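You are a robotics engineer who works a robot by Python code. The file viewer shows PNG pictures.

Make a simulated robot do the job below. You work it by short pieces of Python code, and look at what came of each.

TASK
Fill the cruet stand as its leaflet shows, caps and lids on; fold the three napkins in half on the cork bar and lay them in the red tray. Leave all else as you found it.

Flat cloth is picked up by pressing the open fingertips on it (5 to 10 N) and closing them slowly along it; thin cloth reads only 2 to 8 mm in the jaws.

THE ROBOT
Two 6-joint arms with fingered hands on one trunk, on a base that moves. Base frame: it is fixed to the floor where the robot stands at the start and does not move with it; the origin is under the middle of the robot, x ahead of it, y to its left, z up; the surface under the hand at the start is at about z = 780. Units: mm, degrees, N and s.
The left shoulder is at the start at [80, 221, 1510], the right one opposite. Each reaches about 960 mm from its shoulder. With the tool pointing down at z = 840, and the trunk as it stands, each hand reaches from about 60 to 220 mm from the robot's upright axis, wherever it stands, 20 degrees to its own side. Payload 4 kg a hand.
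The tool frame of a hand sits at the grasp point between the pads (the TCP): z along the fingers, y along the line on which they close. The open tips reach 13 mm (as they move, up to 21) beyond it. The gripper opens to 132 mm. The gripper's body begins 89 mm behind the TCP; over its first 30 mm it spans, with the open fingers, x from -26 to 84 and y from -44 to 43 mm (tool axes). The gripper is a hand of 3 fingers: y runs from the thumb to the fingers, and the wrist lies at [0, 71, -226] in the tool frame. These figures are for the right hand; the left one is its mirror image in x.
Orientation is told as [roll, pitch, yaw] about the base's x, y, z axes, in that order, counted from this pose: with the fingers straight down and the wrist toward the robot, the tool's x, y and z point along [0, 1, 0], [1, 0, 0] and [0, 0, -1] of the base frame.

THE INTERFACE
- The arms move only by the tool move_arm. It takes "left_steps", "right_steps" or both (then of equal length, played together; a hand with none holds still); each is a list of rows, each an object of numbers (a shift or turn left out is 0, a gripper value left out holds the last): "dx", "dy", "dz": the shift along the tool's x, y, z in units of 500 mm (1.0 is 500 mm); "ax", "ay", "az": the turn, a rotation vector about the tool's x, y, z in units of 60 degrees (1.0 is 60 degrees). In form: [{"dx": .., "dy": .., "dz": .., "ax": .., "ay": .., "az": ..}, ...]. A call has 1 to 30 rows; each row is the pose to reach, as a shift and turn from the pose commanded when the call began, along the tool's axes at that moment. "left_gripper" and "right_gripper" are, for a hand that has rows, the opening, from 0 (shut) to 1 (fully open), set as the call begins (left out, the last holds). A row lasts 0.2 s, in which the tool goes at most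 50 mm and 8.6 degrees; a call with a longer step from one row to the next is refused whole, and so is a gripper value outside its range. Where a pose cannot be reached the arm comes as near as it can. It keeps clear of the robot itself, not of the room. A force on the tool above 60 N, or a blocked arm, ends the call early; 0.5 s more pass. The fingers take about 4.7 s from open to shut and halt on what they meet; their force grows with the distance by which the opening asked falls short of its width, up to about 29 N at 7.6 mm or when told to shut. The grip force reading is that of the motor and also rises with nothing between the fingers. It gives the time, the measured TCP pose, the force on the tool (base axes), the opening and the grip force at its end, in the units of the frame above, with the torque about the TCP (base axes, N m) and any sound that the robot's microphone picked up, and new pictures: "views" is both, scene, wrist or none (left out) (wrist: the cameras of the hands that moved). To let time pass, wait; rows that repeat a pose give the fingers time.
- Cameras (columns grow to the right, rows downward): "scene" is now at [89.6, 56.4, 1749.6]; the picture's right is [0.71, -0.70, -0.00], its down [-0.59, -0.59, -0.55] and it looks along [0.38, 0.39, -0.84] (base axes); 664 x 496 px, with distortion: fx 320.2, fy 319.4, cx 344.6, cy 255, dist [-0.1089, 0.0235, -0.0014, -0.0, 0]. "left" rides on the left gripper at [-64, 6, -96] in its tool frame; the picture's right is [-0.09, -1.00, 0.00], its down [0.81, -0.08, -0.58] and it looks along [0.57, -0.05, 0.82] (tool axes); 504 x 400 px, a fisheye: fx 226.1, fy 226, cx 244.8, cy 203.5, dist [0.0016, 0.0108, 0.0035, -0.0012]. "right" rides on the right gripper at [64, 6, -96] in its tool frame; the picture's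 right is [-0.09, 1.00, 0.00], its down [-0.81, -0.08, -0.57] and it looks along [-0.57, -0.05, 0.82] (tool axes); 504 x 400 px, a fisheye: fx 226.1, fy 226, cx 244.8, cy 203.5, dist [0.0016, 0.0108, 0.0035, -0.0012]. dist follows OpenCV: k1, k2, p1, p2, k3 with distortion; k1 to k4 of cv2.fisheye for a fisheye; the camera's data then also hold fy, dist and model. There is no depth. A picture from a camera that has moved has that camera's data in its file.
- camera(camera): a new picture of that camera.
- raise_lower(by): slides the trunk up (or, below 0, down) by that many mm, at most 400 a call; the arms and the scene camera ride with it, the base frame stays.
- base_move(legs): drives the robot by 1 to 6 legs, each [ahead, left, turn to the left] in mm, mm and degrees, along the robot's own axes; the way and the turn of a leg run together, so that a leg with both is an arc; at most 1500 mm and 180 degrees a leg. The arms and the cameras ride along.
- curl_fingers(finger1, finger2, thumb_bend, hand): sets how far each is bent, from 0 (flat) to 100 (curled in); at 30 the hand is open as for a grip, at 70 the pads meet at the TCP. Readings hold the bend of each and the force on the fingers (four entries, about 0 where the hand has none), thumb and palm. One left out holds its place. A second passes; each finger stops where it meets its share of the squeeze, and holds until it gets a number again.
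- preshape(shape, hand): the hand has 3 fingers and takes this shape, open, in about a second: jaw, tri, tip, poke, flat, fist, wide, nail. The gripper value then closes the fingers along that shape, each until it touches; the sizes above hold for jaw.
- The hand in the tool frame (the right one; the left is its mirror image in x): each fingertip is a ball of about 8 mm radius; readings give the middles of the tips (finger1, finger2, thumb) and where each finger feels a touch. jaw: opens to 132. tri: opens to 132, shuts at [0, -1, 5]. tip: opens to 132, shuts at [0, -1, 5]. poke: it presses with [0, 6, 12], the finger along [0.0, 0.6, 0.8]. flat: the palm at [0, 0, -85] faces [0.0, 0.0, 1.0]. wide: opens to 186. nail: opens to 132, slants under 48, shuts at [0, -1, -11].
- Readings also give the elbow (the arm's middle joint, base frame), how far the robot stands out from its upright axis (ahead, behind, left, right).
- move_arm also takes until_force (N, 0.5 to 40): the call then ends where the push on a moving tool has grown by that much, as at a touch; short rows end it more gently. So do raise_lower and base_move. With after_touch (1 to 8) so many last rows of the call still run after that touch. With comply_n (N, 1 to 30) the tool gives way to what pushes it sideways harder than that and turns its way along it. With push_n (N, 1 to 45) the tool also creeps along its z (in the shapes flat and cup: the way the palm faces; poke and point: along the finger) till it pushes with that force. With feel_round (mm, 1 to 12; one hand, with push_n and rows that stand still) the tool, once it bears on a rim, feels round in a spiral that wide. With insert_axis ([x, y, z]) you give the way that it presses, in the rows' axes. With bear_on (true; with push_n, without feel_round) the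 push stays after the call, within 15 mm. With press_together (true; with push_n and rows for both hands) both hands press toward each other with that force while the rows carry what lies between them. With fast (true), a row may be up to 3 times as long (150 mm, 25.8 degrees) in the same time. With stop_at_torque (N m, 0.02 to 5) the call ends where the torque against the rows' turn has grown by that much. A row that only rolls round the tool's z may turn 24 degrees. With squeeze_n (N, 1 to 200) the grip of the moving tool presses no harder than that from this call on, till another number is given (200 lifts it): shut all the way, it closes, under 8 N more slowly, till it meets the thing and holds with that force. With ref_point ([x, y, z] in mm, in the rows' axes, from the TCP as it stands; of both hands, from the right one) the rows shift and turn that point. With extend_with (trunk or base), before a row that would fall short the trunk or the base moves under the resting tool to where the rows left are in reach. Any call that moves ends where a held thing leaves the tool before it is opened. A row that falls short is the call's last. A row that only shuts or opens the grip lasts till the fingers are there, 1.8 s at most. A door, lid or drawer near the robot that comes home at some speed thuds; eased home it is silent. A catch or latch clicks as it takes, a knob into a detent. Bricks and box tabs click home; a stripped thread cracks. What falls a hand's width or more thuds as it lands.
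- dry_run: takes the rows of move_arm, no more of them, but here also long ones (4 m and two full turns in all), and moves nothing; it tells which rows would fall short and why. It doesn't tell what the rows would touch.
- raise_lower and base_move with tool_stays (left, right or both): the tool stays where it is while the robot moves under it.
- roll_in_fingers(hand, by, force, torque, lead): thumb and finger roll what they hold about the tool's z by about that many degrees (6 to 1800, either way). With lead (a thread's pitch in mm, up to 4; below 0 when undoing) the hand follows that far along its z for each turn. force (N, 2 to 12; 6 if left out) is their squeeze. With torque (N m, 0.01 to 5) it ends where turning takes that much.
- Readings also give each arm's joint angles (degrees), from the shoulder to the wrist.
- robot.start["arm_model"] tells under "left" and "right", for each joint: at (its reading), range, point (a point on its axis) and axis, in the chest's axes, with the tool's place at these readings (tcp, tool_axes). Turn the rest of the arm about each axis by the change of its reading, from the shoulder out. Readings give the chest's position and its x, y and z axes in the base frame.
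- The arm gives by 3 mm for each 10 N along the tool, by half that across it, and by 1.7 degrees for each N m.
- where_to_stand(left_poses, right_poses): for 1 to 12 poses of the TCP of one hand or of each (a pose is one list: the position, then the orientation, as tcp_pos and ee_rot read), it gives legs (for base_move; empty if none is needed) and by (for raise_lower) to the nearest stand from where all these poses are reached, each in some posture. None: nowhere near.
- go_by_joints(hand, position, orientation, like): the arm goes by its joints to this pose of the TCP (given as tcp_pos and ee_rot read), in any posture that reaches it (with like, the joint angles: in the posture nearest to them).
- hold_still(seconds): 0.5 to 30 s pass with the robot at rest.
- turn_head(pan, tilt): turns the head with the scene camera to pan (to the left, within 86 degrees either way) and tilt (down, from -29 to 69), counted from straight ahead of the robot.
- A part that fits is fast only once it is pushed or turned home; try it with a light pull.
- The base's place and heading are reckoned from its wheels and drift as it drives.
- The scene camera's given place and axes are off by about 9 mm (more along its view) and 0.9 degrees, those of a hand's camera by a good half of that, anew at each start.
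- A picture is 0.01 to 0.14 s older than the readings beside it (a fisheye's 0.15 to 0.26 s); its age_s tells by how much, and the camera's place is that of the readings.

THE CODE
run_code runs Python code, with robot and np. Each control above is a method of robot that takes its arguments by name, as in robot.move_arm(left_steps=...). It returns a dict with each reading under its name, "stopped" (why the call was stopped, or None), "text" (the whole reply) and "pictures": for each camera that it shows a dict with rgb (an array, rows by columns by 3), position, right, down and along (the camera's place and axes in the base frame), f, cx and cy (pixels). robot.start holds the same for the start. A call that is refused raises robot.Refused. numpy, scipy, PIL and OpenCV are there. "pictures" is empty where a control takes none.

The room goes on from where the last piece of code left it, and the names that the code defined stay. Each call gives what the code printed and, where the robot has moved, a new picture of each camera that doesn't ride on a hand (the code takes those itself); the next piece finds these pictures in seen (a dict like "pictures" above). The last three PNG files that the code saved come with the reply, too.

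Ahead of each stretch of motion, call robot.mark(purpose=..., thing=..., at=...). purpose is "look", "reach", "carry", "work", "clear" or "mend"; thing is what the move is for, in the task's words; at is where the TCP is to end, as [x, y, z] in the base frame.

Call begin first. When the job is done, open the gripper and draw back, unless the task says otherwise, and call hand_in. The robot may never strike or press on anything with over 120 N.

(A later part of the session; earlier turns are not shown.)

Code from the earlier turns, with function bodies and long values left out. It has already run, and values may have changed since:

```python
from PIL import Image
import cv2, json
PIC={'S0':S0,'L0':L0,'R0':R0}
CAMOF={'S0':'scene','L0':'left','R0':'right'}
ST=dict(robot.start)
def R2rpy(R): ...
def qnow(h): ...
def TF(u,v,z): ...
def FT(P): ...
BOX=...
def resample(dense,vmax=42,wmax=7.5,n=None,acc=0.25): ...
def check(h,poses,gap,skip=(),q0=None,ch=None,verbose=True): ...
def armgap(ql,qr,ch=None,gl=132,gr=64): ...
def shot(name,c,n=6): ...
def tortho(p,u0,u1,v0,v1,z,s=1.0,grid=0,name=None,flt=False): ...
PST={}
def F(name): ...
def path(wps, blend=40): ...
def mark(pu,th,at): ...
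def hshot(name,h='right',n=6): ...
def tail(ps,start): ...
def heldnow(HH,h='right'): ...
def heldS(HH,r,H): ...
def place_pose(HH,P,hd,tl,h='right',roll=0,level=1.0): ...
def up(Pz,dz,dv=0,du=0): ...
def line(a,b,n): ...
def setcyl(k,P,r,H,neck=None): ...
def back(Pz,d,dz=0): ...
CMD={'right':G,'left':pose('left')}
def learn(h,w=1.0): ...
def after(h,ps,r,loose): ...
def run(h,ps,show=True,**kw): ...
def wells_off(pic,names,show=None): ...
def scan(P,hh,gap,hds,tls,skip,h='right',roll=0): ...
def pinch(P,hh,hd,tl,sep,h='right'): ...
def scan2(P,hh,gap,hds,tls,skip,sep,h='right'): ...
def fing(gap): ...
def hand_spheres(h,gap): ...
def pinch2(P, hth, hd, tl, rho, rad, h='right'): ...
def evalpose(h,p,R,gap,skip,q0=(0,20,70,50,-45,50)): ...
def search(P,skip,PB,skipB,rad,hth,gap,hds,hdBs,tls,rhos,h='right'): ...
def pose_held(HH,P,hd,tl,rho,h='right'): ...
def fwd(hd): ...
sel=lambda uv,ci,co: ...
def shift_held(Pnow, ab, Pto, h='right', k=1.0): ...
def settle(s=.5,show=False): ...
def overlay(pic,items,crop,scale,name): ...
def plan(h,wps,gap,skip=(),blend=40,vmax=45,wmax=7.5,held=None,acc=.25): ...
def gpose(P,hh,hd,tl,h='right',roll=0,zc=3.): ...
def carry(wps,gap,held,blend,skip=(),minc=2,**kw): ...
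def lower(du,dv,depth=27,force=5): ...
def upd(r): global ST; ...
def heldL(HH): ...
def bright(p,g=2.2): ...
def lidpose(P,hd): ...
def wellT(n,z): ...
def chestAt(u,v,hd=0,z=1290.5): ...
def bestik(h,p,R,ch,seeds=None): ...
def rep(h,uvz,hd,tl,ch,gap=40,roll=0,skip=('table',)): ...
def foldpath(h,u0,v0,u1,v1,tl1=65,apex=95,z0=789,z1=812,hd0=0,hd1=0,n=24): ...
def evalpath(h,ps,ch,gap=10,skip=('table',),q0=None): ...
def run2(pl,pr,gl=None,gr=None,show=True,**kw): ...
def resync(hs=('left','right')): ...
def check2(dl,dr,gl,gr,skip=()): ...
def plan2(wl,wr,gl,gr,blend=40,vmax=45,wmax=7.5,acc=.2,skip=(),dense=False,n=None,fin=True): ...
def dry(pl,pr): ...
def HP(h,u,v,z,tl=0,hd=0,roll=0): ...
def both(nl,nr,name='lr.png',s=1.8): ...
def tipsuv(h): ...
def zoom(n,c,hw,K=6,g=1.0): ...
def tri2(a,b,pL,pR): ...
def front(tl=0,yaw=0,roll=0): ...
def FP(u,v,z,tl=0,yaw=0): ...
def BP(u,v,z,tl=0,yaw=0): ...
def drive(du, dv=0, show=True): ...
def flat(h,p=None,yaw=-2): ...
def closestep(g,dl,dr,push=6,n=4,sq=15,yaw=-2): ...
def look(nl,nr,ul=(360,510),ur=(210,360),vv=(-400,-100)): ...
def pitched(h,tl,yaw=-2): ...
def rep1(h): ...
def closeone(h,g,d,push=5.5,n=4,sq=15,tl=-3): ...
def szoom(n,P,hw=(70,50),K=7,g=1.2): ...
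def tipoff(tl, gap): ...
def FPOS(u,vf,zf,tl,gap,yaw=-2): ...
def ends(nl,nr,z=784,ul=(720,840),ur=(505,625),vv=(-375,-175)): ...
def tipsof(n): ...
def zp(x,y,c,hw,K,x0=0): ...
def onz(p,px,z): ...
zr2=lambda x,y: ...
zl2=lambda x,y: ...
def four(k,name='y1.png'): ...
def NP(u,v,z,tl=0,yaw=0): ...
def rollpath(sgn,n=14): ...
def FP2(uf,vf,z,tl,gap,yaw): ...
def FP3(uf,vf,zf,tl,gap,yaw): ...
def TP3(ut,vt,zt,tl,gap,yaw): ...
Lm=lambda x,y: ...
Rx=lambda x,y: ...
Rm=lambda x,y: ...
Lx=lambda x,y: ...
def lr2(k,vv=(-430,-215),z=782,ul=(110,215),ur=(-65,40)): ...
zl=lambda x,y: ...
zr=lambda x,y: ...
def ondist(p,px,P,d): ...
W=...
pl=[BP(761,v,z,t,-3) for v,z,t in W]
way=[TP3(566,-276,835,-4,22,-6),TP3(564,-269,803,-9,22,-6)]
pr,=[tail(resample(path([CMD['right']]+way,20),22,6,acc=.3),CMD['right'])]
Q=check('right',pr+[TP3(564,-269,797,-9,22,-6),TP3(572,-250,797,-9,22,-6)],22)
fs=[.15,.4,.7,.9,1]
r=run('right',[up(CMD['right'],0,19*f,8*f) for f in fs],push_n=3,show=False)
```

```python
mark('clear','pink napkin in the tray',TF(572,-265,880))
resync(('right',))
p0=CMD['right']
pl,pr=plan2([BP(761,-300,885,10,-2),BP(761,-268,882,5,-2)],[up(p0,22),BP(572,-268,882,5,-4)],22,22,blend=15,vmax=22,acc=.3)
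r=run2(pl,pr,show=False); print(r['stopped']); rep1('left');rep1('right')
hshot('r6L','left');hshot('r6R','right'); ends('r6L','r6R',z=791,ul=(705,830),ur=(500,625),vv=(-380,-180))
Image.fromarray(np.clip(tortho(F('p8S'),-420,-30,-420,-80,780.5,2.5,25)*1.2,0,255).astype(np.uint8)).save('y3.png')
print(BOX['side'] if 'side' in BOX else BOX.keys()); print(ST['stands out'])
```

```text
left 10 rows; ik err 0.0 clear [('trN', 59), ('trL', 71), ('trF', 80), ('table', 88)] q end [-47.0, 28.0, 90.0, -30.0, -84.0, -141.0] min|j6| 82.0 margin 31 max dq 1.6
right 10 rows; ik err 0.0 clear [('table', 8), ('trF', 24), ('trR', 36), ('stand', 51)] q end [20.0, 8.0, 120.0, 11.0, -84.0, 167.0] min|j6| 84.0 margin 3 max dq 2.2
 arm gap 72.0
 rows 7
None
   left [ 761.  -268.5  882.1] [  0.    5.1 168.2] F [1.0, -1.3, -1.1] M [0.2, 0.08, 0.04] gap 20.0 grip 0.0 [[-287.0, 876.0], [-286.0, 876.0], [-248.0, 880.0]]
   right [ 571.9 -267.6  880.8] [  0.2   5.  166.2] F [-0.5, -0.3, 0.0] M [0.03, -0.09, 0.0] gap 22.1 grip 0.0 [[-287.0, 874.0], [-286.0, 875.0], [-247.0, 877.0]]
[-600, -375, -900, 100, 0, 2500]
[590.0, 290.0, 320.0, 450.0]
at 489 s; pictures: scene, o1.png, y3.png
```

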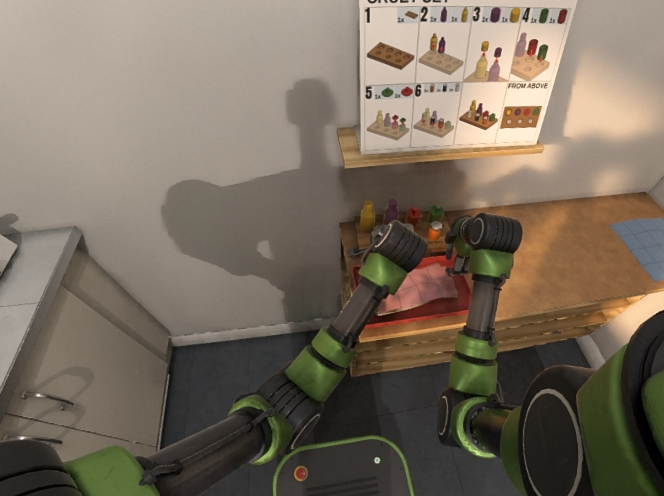

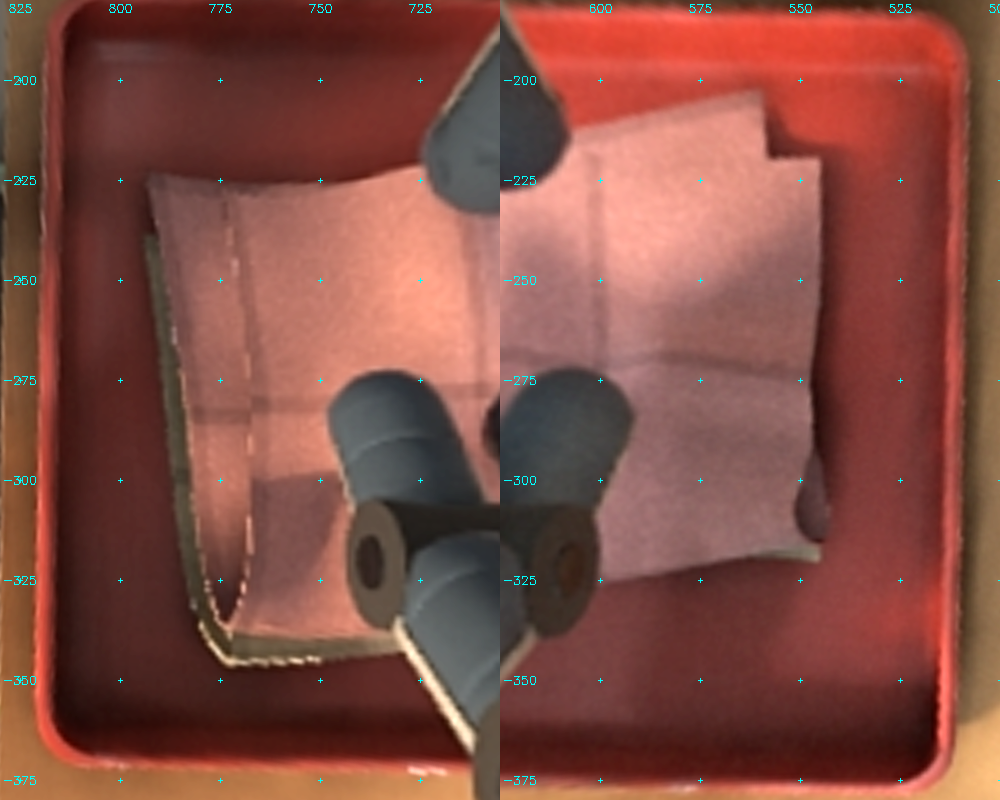

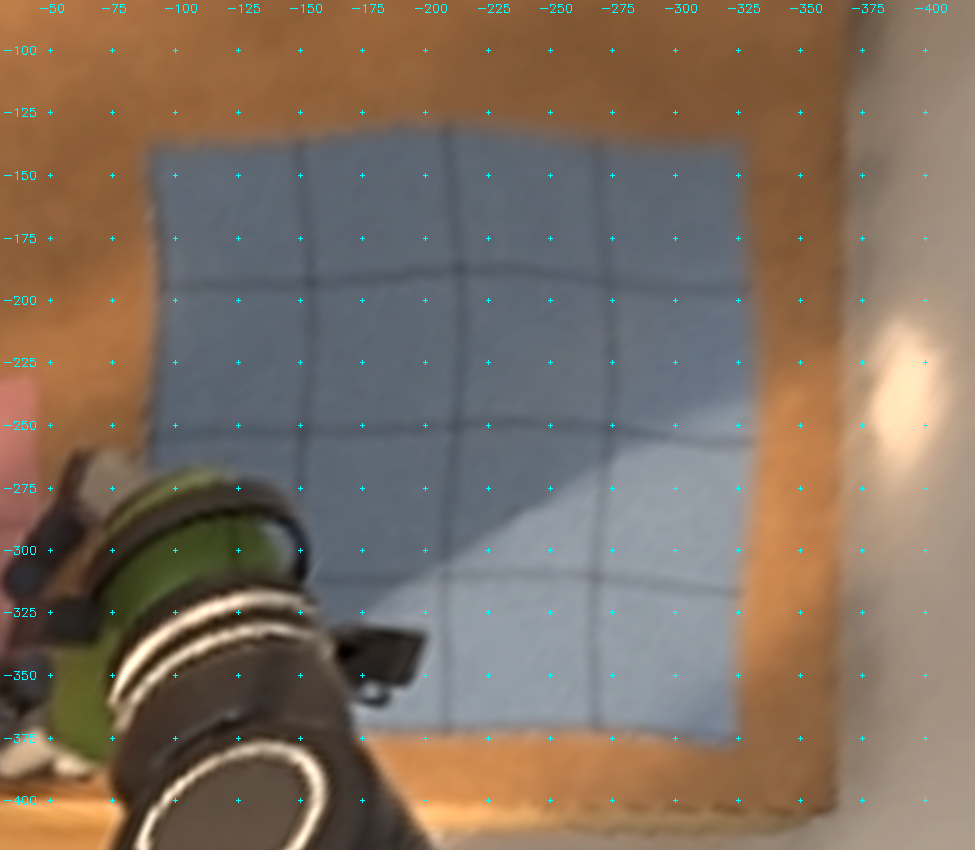

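```python
mark('reach','blue napkin',TF(-54,-268,882))
drive(-812,0)
hshot('b0L','left');hshot('b0R','right'); both('b0L','b0R'); shot('b0S','scene',4)
Image.fromarray(np.clip(np.hstack([tortho(F('b0L'),-190,-50,-410,-100,780.5,3,25),tortho(F('b0R'),-400,-230,-410,-100,780.5,3,25)])*1.5,0,255).astype(np.uint8)).save('o1.png')
```

```text
None base [ 127.7 -797.9    0. ] -0.812614040481483
t=494.2 stopped=None
 left: uvz [ -51.  -272.4  881.9] rot [-0.1, 5.1, 167.5] F [1.2, -1.1, -1.0] M [0.17, 0.1, 0.03] gap 20.0 grip 0.1 tips [[-12.5, 19.1, 4.3], [12.6, 18.1, 4.9], [-0.3, -20.3, 3.8]] ff [0.0, 0.1, 0.1, 0.0, 0.1, 0.0] q [-47.3, 27.6, 0.0, 90.2, -30.5, -83.6, -140.6]
 right: uvz [-240.4 -274.5  880.5] rot [0.1, 5.0, 165.5] F [0.5, -0.5, -0.6] M [0.07, 0.03, 0.01] gap 22.1 grip 0.0 tips [[11.6, 19.3, 5.3], [-12.6, 19.2, 4.5], [0.5, -20.8, 5.2]] ff [0.1, 0.0, 0.1, 0.0, 0.0, 0.1] q [20.2, 7.6, 0.0, 119.7, 11.4, -83.4, 166.9] 
 []
at 494 s; pictures: scene, lr.png, o1.png
```

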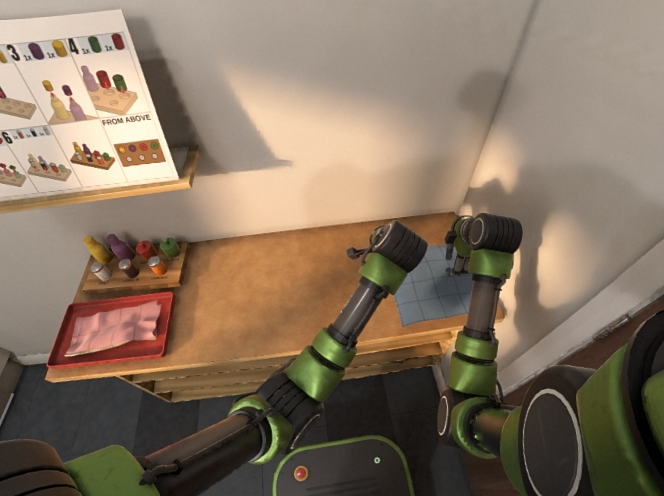

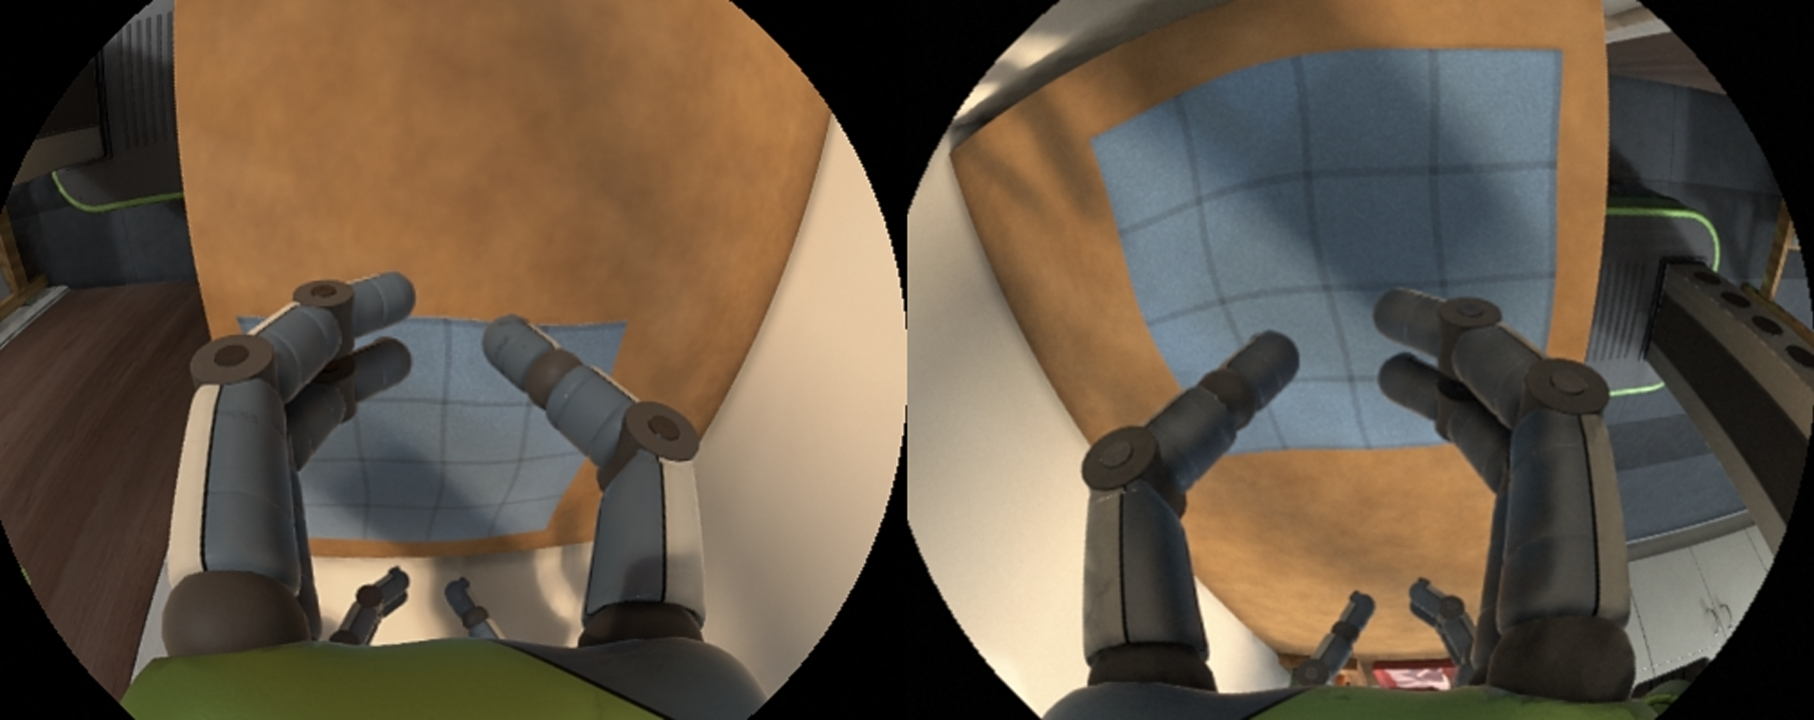

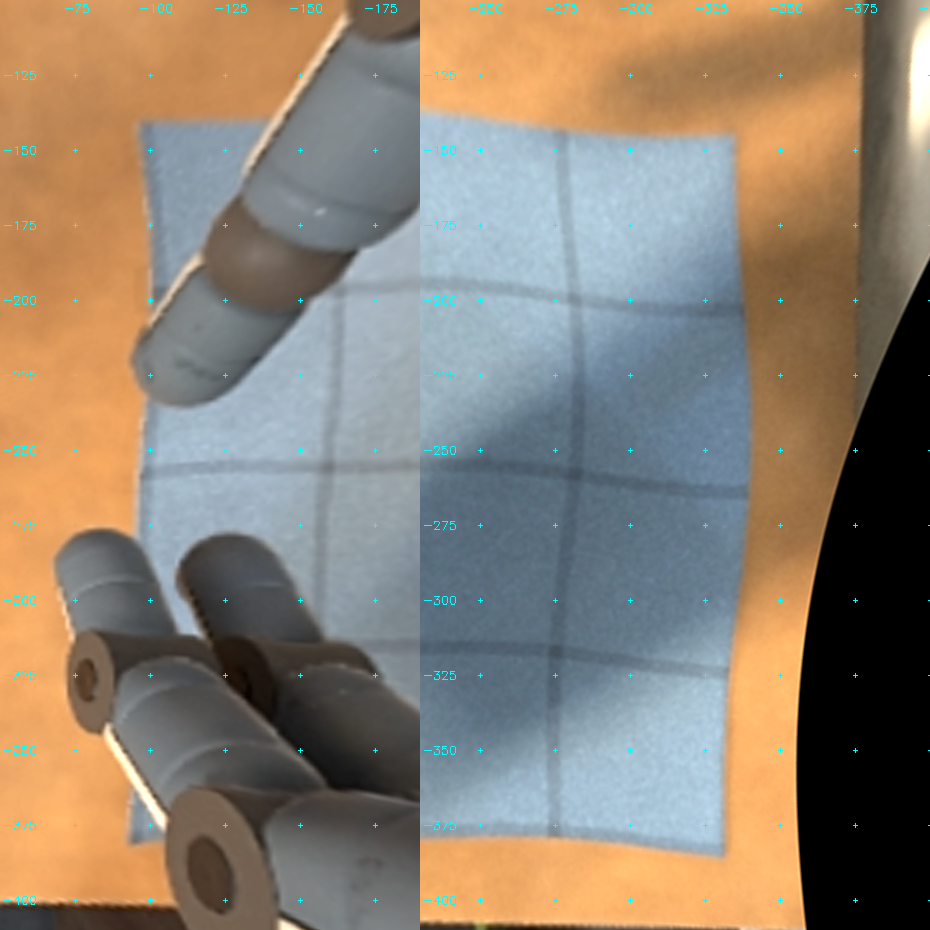

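```python
names=[n for n in PIC if n in PST and n[0]=='n' and PST[n]['clock']<323]
ims={'L':[],'R':[]}
for n in names:
    s=PST[n];h=CAMOF[n]; t=tipsof(n)
    print(n,s['clock'],'tips v',t[:,1].round(),'z',t[:,2].round(1),'gap',s[h+'_finger_gap'],'F',s[h+'_wrist_force'],'pitch',s[h+'_ee_rot'][1],'M',s[h+'_moment'])
    im=tortho(F(n),*((425,495) if n[-1]=='L' else (225,295)),-350,-90,780.5,2,25); cv2.putText(im,n,(40,40),0,.6,(255,0,0),2); ims[n[-1]].append(im)
Image.fromarray(np.hstack(ims['L'][:14])).save('y3.png');Image.fromarray(np.hstack(ims['R'][:14])).save('y4.png')
```

```text
n0R 257.2 tips v [-298. -321. -310.] z [895.1 884.9 890.5] gap 51.2 F [0.5, -0.9, -0.4] pitch 0.1 M [0.11, 0.02, 0.05]
n0L 257.2 tips v [-303. -325. -314.] z [895.9 884.6 890.9] gap 35.8 F [-0.1, -0.4, -0.9] pitch -0.1 M [0.02, -0.13, 0.04]
n1R 259.6 tips v [-134. -158. -146.] z [797.  796.9 797.9] gap 37.0 F [0.1, -0.2, 0.6] pitch -0.1 M [0.02, 0.0, 0.01]
n1L 259.6 tips v [-132. -157. -144.] z [797.7 796.8 797.5] gap 35.8 F [-0.7, 1.0, -0.1] pitch -0.2 M [-0.19, -0.15, 0.03]
n2R 264.5 tips v [-134. -159. -146.] z [790.1 790.6 792.1] gap 0.0 F [-1.0, -2.8, 5.7] pitch -0.4 M [-0.05, -0.01, -0.06]
n2L 264.5 tips v [-132. -156. -144.] z [792.3 794.6 797.2] gap 2.9 F [-0.2, 0.9, 4.8] pitch -0.2 M [0.0, -0.1, 0.05]
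n3R 271.7 tips v [-134. -158. -146.] z [800.5 799.7 803. ] gap 0.0 F [0.5, -0.7, -0.1] pitch 0.0 M [0.1, 0.07, 0.01]
n3L 271.7 tips v [-134. -159. -147.] z [806.8 805.8 807.6] gap 0.6 F [-0.6, -0.1, -0.8] pitch -0.1 M [-0.01, -0.12, 0.01]
n4R 284.0 tips v [-306. -306. -210.] z [863.3 862.2 882.1] gap 81.8 F [-0.3, -0.6, 0.0] pitch 11.8 M [0.08, -0.04, 0.03]
n4L 284.0 tips v [-307. -307. -211.] z [863.9 864.6 885.4] gap 81.3 F [1.3, -1.3, -0.2] pitch 12.0 M [0.2, 0.13, 0.07]
n5R 289.9 tips v [-279. -278. -218.] z [789.5 789.7 791. ] gap 44.8 F [0.3, -0.4, 2.5] pitch -0.3 M [0.07, 0.08, -0.01]
n5L 289.9 tips v [-271. -272. -205.] z [790.5 791.1 791. ] gap 47.9 F [-0.5, 0.2, 4.3] pitch -0.6 M [0.17, 0.22, 0.01]
n6R 294.2 tips v [-258. -259. -196.] z [790.7 790.1 790.4] gap 44.9 F [-3.0, -0.2, 5.8] pitch -0.1 M [0.13, -0.11, 0.02]
n6L 294.2 tips v [-238. -237. -203.] z [789.9 790.7 791.3] gap 18.2 F [-3.1, 0.6, 5.4] pitch -0.3 M [0.22, 0.2, 0.07]
n7R 300.1 tips v [-228. -234. -209.] z [789.8 789.1 791.9] gap 11.2 F [-1.0, -0.4, 1.9] pitch -0.2 M [0.11, -0.01, 0.01]
n7L 300.1 tips v [-236. -236. -202.] z [791.  789.1 792.1] gap 18.6 F [-0.3, -0.5, -1.0] pitch 0.1 M [0.09, -0.11, 0.02]
n8R 302.1 tips v [-233. -232. -168.] z [795.1 795.2 796.7] gap 47.5 F [-0.1, -0.6, -0.4] pitch -0.2 M [0.07, -0.03, 0.0]
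n8L 302.1 tips v [-236. -236. -202.] z [790.9 789.  792. ] gap 18.8 F [-0.3, -0.4, -1.1] pitch 0.1 M [0.07, -0.12, 0.01]
n9R 307.2 tips v [-233. -232. -198.] z [792.8 792.8 791. ] gap 19.0 F [-3.7, -0.2, 6.4] pitch -4.0 M [0.11, 0.02, -0.01]
n9L 307.2 tips v [-236. -236. -202.] z [791.4 789.5 791.4] gap 17.9 F [0.7, 0.0, -1.1] pitch 0.1 M [0.01, 0.04, 0.0]
n10R 309.6 tips v [-232. -231. -166.] z [789.9 790.1 790.8] gap 48.2 F [-0.6, 1.1, 8.3] pitch -1.0 M [-0.06, -0.45, 0.03]
n11R 312.2 tips v [-228. -226. -192.] z [790.  791.5 790.8] gap 18.3 F [-0.9, -0.7, 3.6] pitch -1.8 M [0.04, 0.0, -0.03]
n11L 312.2 tips v [-236. -236. -202.] z [791.2 789.3 791.2] gap 17.9 F [0.7, -0.4, -0.8] pitch 0.1 M [0.09, 0.04, 0.02]
n12R 314.7 tips v [-231. -230. -163.] z [805.6 805.3 806.3] gap 49.8 F [-0.2, -0.4, 0.6] pitch 0.4 M [0.03, -0.03, 0.02]
n12L 314.7 tips v [-235. -236. -201.] z [791.1 789.2 791.1] gap 17.9 F [0.8, -0.4, -0.6] pitch 0.1 M [0.07, 0.08, 0.01]
n13R 319.5 tips v [-224. -222. -195.] z [789.8 790.  790.8] gap 15.5 F [2.3, -1.3, 7.6] pitch -1.8 M [0.03, -0.01, -0.01]
n13L 319.5 tips v [-236. -236. -202.] z [791.2 789.3 791.2] gap 17.9 F [0.4, -0.6, -0.7] pitch 0.1 M [0.11, -0.01, 0.01]
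n14R 322.1 tips v [-221. -220. -202.] z [789.6 789.3 790.7] gap 10.6 F [-0.5, -0.8, 5.2] pitch -2.1 M [0.08, 0.03, 0.01]
n14L 322.1 tips v [-223. -220. -206.] z [789.7 791.1 790.8] gap 0.0 F [-0.1, -0.7, 5.5] pitch -1.5 M [0.14, 0.16, 0.05]
at 494 s; pictures: y3.png, y4.png
```

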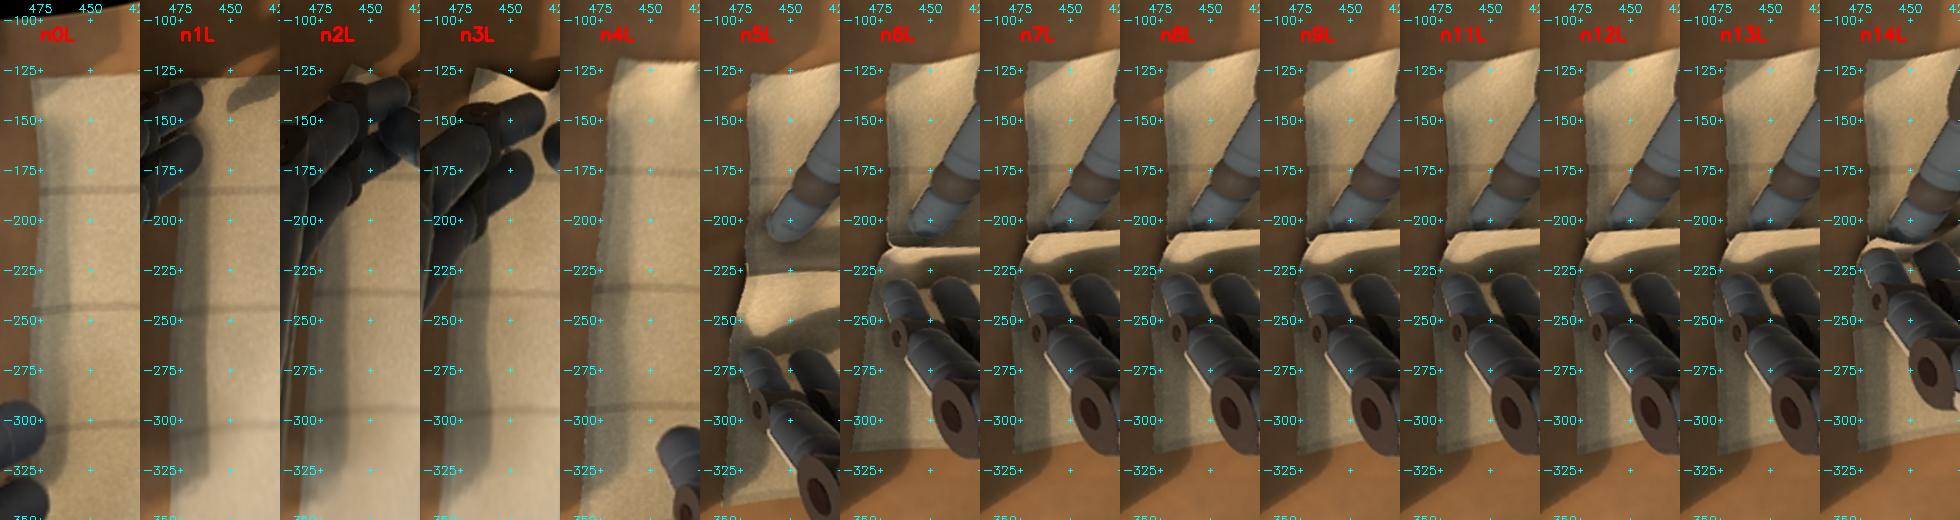

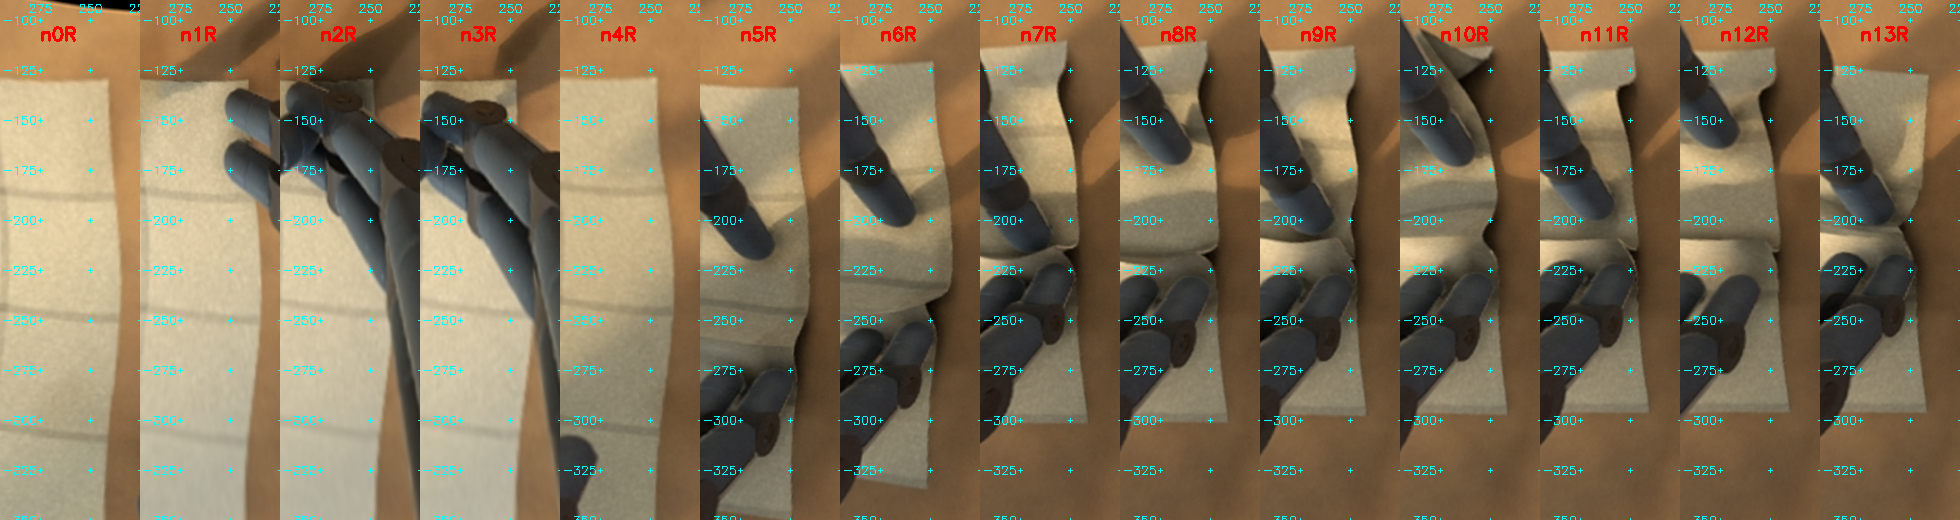

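```python
mark('reach','blue napkin',TF(-119,-256,796))
pl,pr=plan2([BP(-105,-260,835,0,-1),BP(-119,-256,812,-1.2,-1),BP(-119,-256,796.5,-1.2,-1)],[BP(-262,-266,850,1,-4),BP(-264,-263,835,-1.2,-4)],32,32,blend=18,vmax=22,acc=.3)
```

```text
left 14 rows; ik err 0.0 clear [('table', 4), ('wall', 196), ('side', 205), ('trN', 351)] q end [-49.0, 39.0, 58.0, -30.0, -72.0, -128.0] min|j6| 72.0 margin 31 max dq 2.8
right 14 rows; ik err 0.0 clear [('side', 21), ('table', 43), ('wall', 203), ('shelf', 567)] q end [22.0, 11.0, 108.0, 12.0, -82.0, 163.0] min|j6| 82.0 margin 5 max dq 0.9
 arm gap 36.7
 rows 9
at 494 s; pictures: none, as the robot has not moved
```

```python
r=run2(pl,pr,gl=32,gr=32,squeeze_n=15,show=False); print(r['stopped']); rep1('left');rep1('right')
mark('carry','blue napkin',TF(-64,-254,795))
ds=[0,0,0,3,9,18,28,38,47,53,55]
r=run('left',[up(CMD['left'],0,0,d) for d in ds],push_n=6,show=False); print(r['stopped']); rep1('left'); print(tipsuv('left'))
hshot('b1L','left');hshot('b1R','right'); both('b1L','b1R')
def lr3(k,ul=(-135,-15),ur=(-320,-200),vv=(-400,-115)):
    a=np.hstack([tortho(F(k+'L'),*ul,*vv,780.5,3.3,25),tortho(F(k+'R'),*ur,*vv,780.5,3.3,25)])
    z=np.vstack([cv2.resize(zoom(k+'R',(255,325),(40,24),12,1),(780,470)),cv2.resize(zoom(k+'L',(228,325),(40,24),12,1),(780,470))])
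    Image.fromarray(np.clip(np.hstack([a[:940],z[:a.shape[0]]])*1.55,0,255).astype(np.uint8)).save('o1.png')
lr3('b1')
```

```text
None
   left [-118.6 -255.8  796.5] [ 1.000e-01 -1.300e+00  1.692e+02] F [0.7, -1.0, -0.4] M [0.17, 0.06, 0.03] gap 30.5 grip 0.0 [[-280.0, 791.0], [-280.0, 792.0], [-231.0, 793.0]]
   right [-264.1 -263.   835.8] [ -0.2  -1.1 166.4] F [0.1, -0.3, 1.2] M [0.03, 0.04, 0.01] gap 33.0 grip 0.1 [[-287.0, 832.0], [-286.0, 831.0], [-238.0, 831.0]]
None
   left [ -66.  -255.1  795.6] [  0.5  -0.8 169. ] F [-0.8, -5.2, 5.7] M [0.04, -0.17, -0.1] gap 31.6 grip 0.0 [[-279.0, 791.0], [-280.0, 791.0], [-230.0, 792.0]]
[[ -53.6 -279.2  790.6]
 [ -78.2 -279.6  790.8]
 [ -67.  -230.1  792. ]]
at 499 s; pictures: scene, lr.png, o1.png
```

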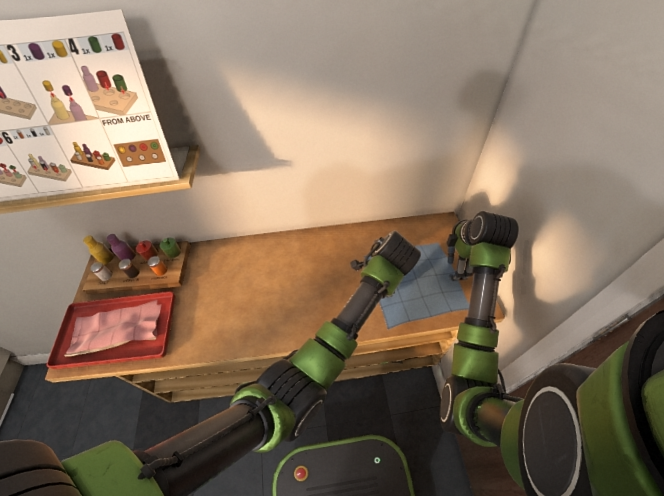

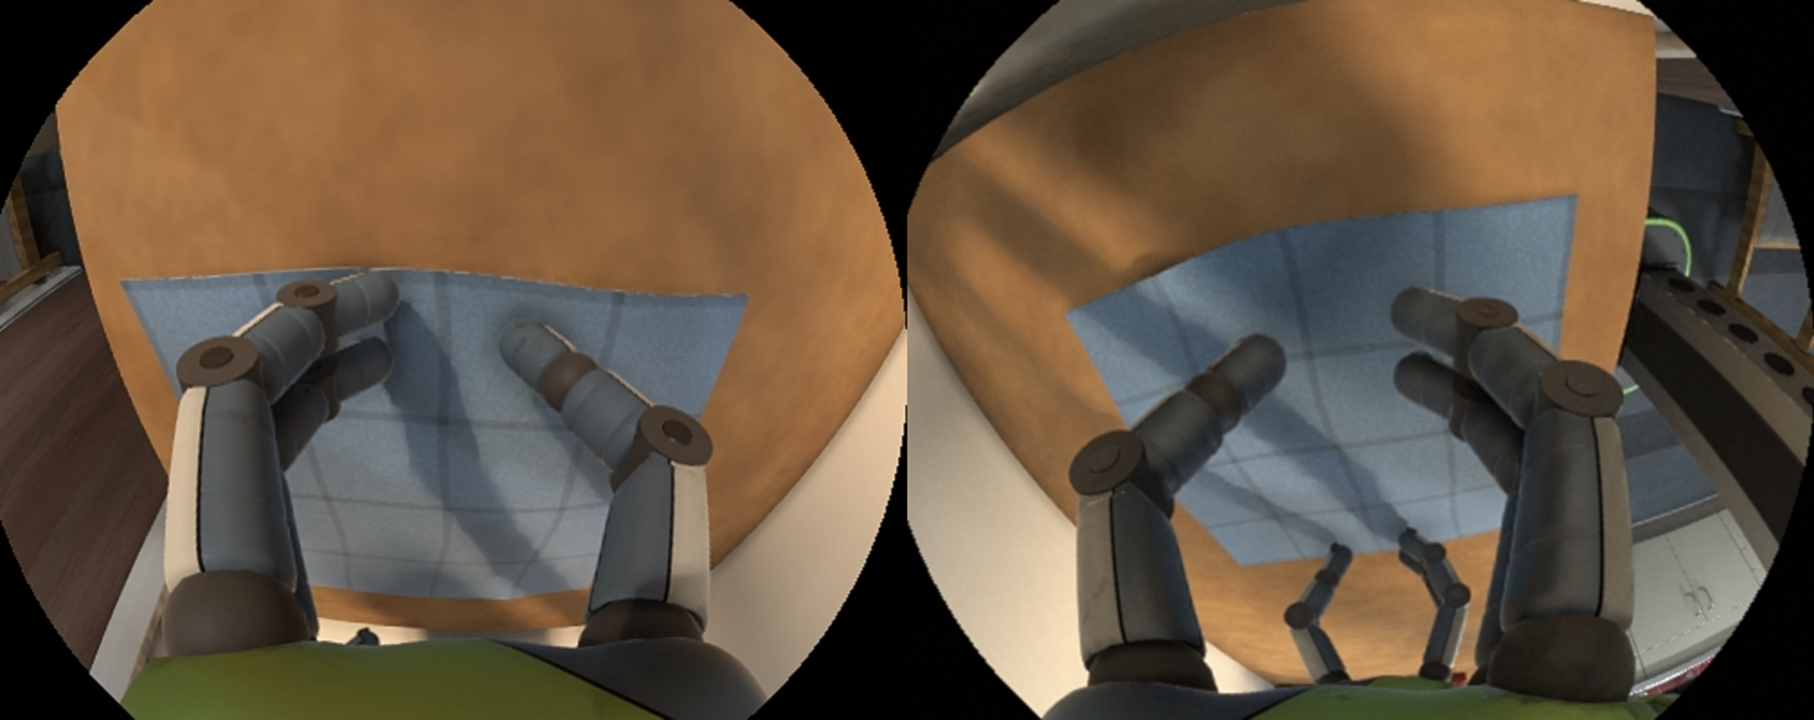

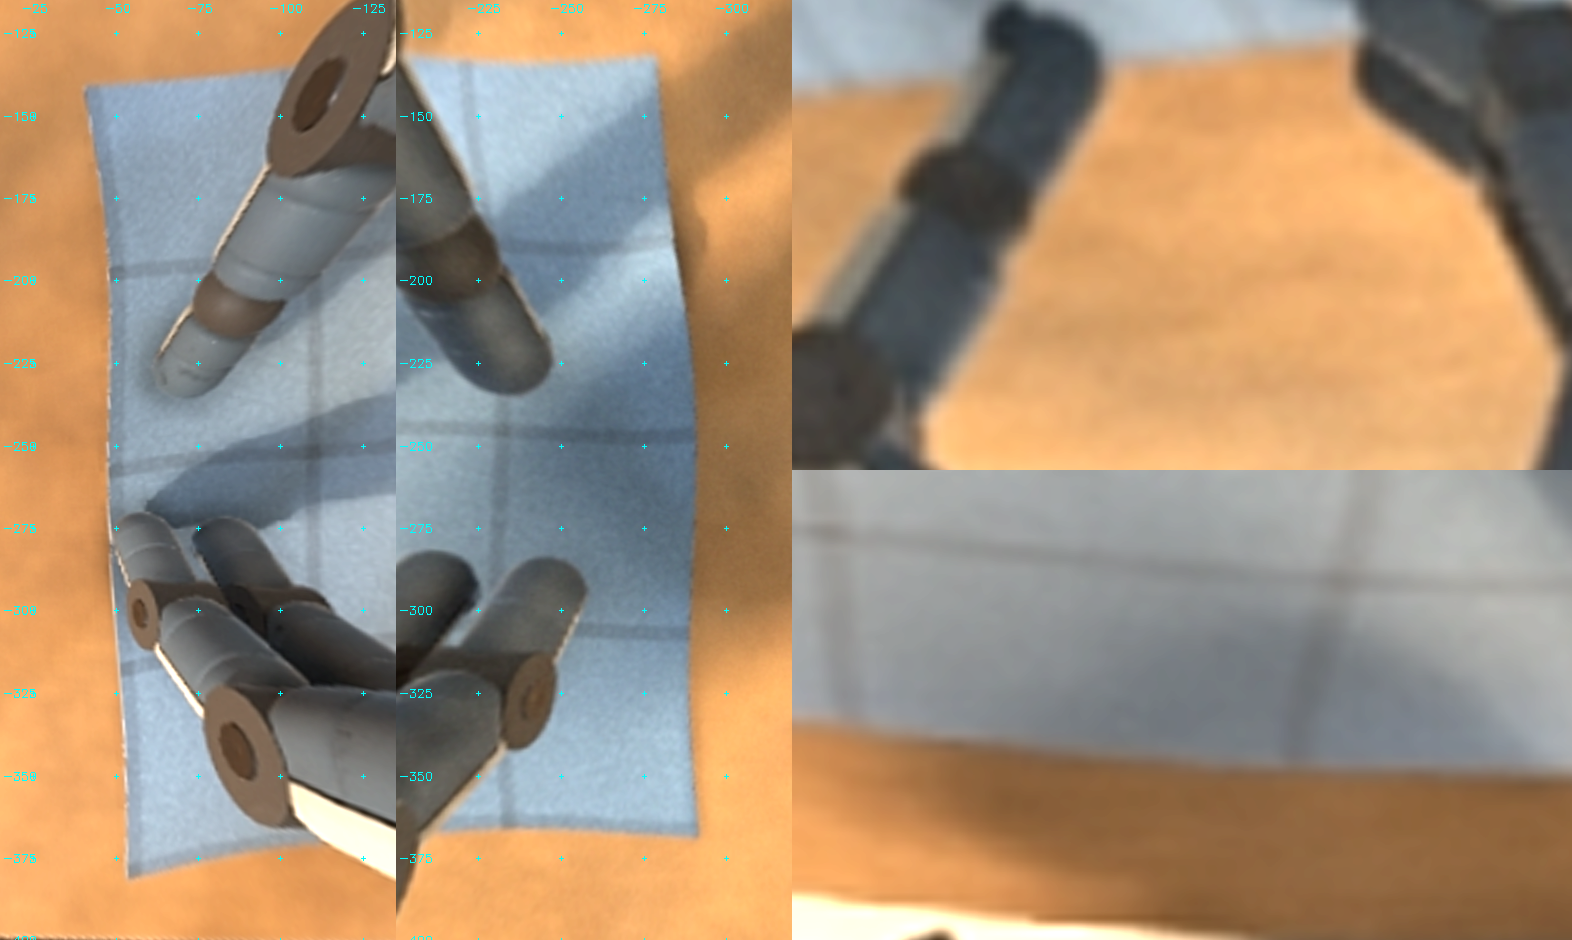

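```python
mark('reach','blue napkin',TF(-268,-247,795))
zl_=FT(CMD['left'][0])[2]; print(FT(CMD['left'][0]),R2rpy(CMD['left'][1]))
Rw=[(-265,-259,830),(-267,-252,819),(-268,-248,808),(-268,-247,800),(-268,-247,796),(-268,-247,795.5)]
pr=[BP(*w,-1.2,-3) for w in Rw]; pl=[BP(-66.5,-255,zl_,-1.6,-1)]*len(pr)
check2([CMD['left']]+pl,[CMD['right']]+pr,32,32,('table',))
r=run2(pl,pr,show=False)
r=run2([CMD['left']]*3,[CMD['right']]*3,push_n=10,squeeze_n=7,show=False); rep1('left');rep1('right')
hshot('b2L','left');hshot('b2R','right')
r=run2([CMD['left']]*4,[CMD['right']]*4,gl=15,gr=15,push_n=10,squeeze_n=7,show=False); print(r['stopped']); rep1('left');rep1('right')
hshot('b3L','left');hshot('b3R','right'); lr3('b3'); four('b3')
```

```text
[ -66.  -255.1  795.6] [  0.5  -0.8 169. ]
left 6 rows; ik err 0.0 clear [('wall', 195), ('side', 256), ('trN', 354), ('trR', 354)] q end [-45.0, 31.0, 70.0, -27.0, -74.0, -134.0] min|j6| 74.0 margin 38 max dq 0.2
right 6 rows; ik err 0.0 clear [('side', 17), ('wall', 187), ('shelf', 583), ('leaf', 609)] q end [22.0, 11.0, 101.0, 12.0, -75.0, 161.0] min|j6| 75.0 margin 9 max dq 1.8
 arm gap 86.8
   left [ -66.6 -255.3  795.8] [ 1.000e-01 -1.200e+00  1.695e+02] F [0.8, -4.7, 9.8] M [0.01, -0.27, -0.09] gap 31.6 grip 0.0 [[-280.0, 791.0], [-280.0, 791.0], [-230.0, 792.0]]
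   right [-267.6 -246.3  794.6] [  0.2  -0.5 167.3] F [-0.1, -0.7, 12.0] M [0.01, -0.32, 0.07] gap 33.0 grip 0.1 [[-270.0, 790.0], [-270.0, 789.0], [-222.0, 790.0]]
stopped in row 1 (right hand): the held thing left the tool; the commanded pose is now the measured one
   left [ -66.  -253.1  794.9] [  0.   -1.1 169.5] F [0.3, -1.0, -1.5] M [0.18, -0.01, 0.02] gap 18.8 grip 7.2 [[-265.0, 791.0], [-266.0, 791.0], [-236.0, 792.0]]
   right [-267.7 -244.3  794.3] [ 1.000e-01 -4.000e-01  1.673e+02] F [0.3, -0.7, 1.5] M [0.06, -0.07, 0.03] gap 17.6 grip 7.0 [[-259.0, 790.0], [-258.0, 791.0], [-228.0, 792.0]]
at 503 s; pictures: scene, o1.png, y1.png
```

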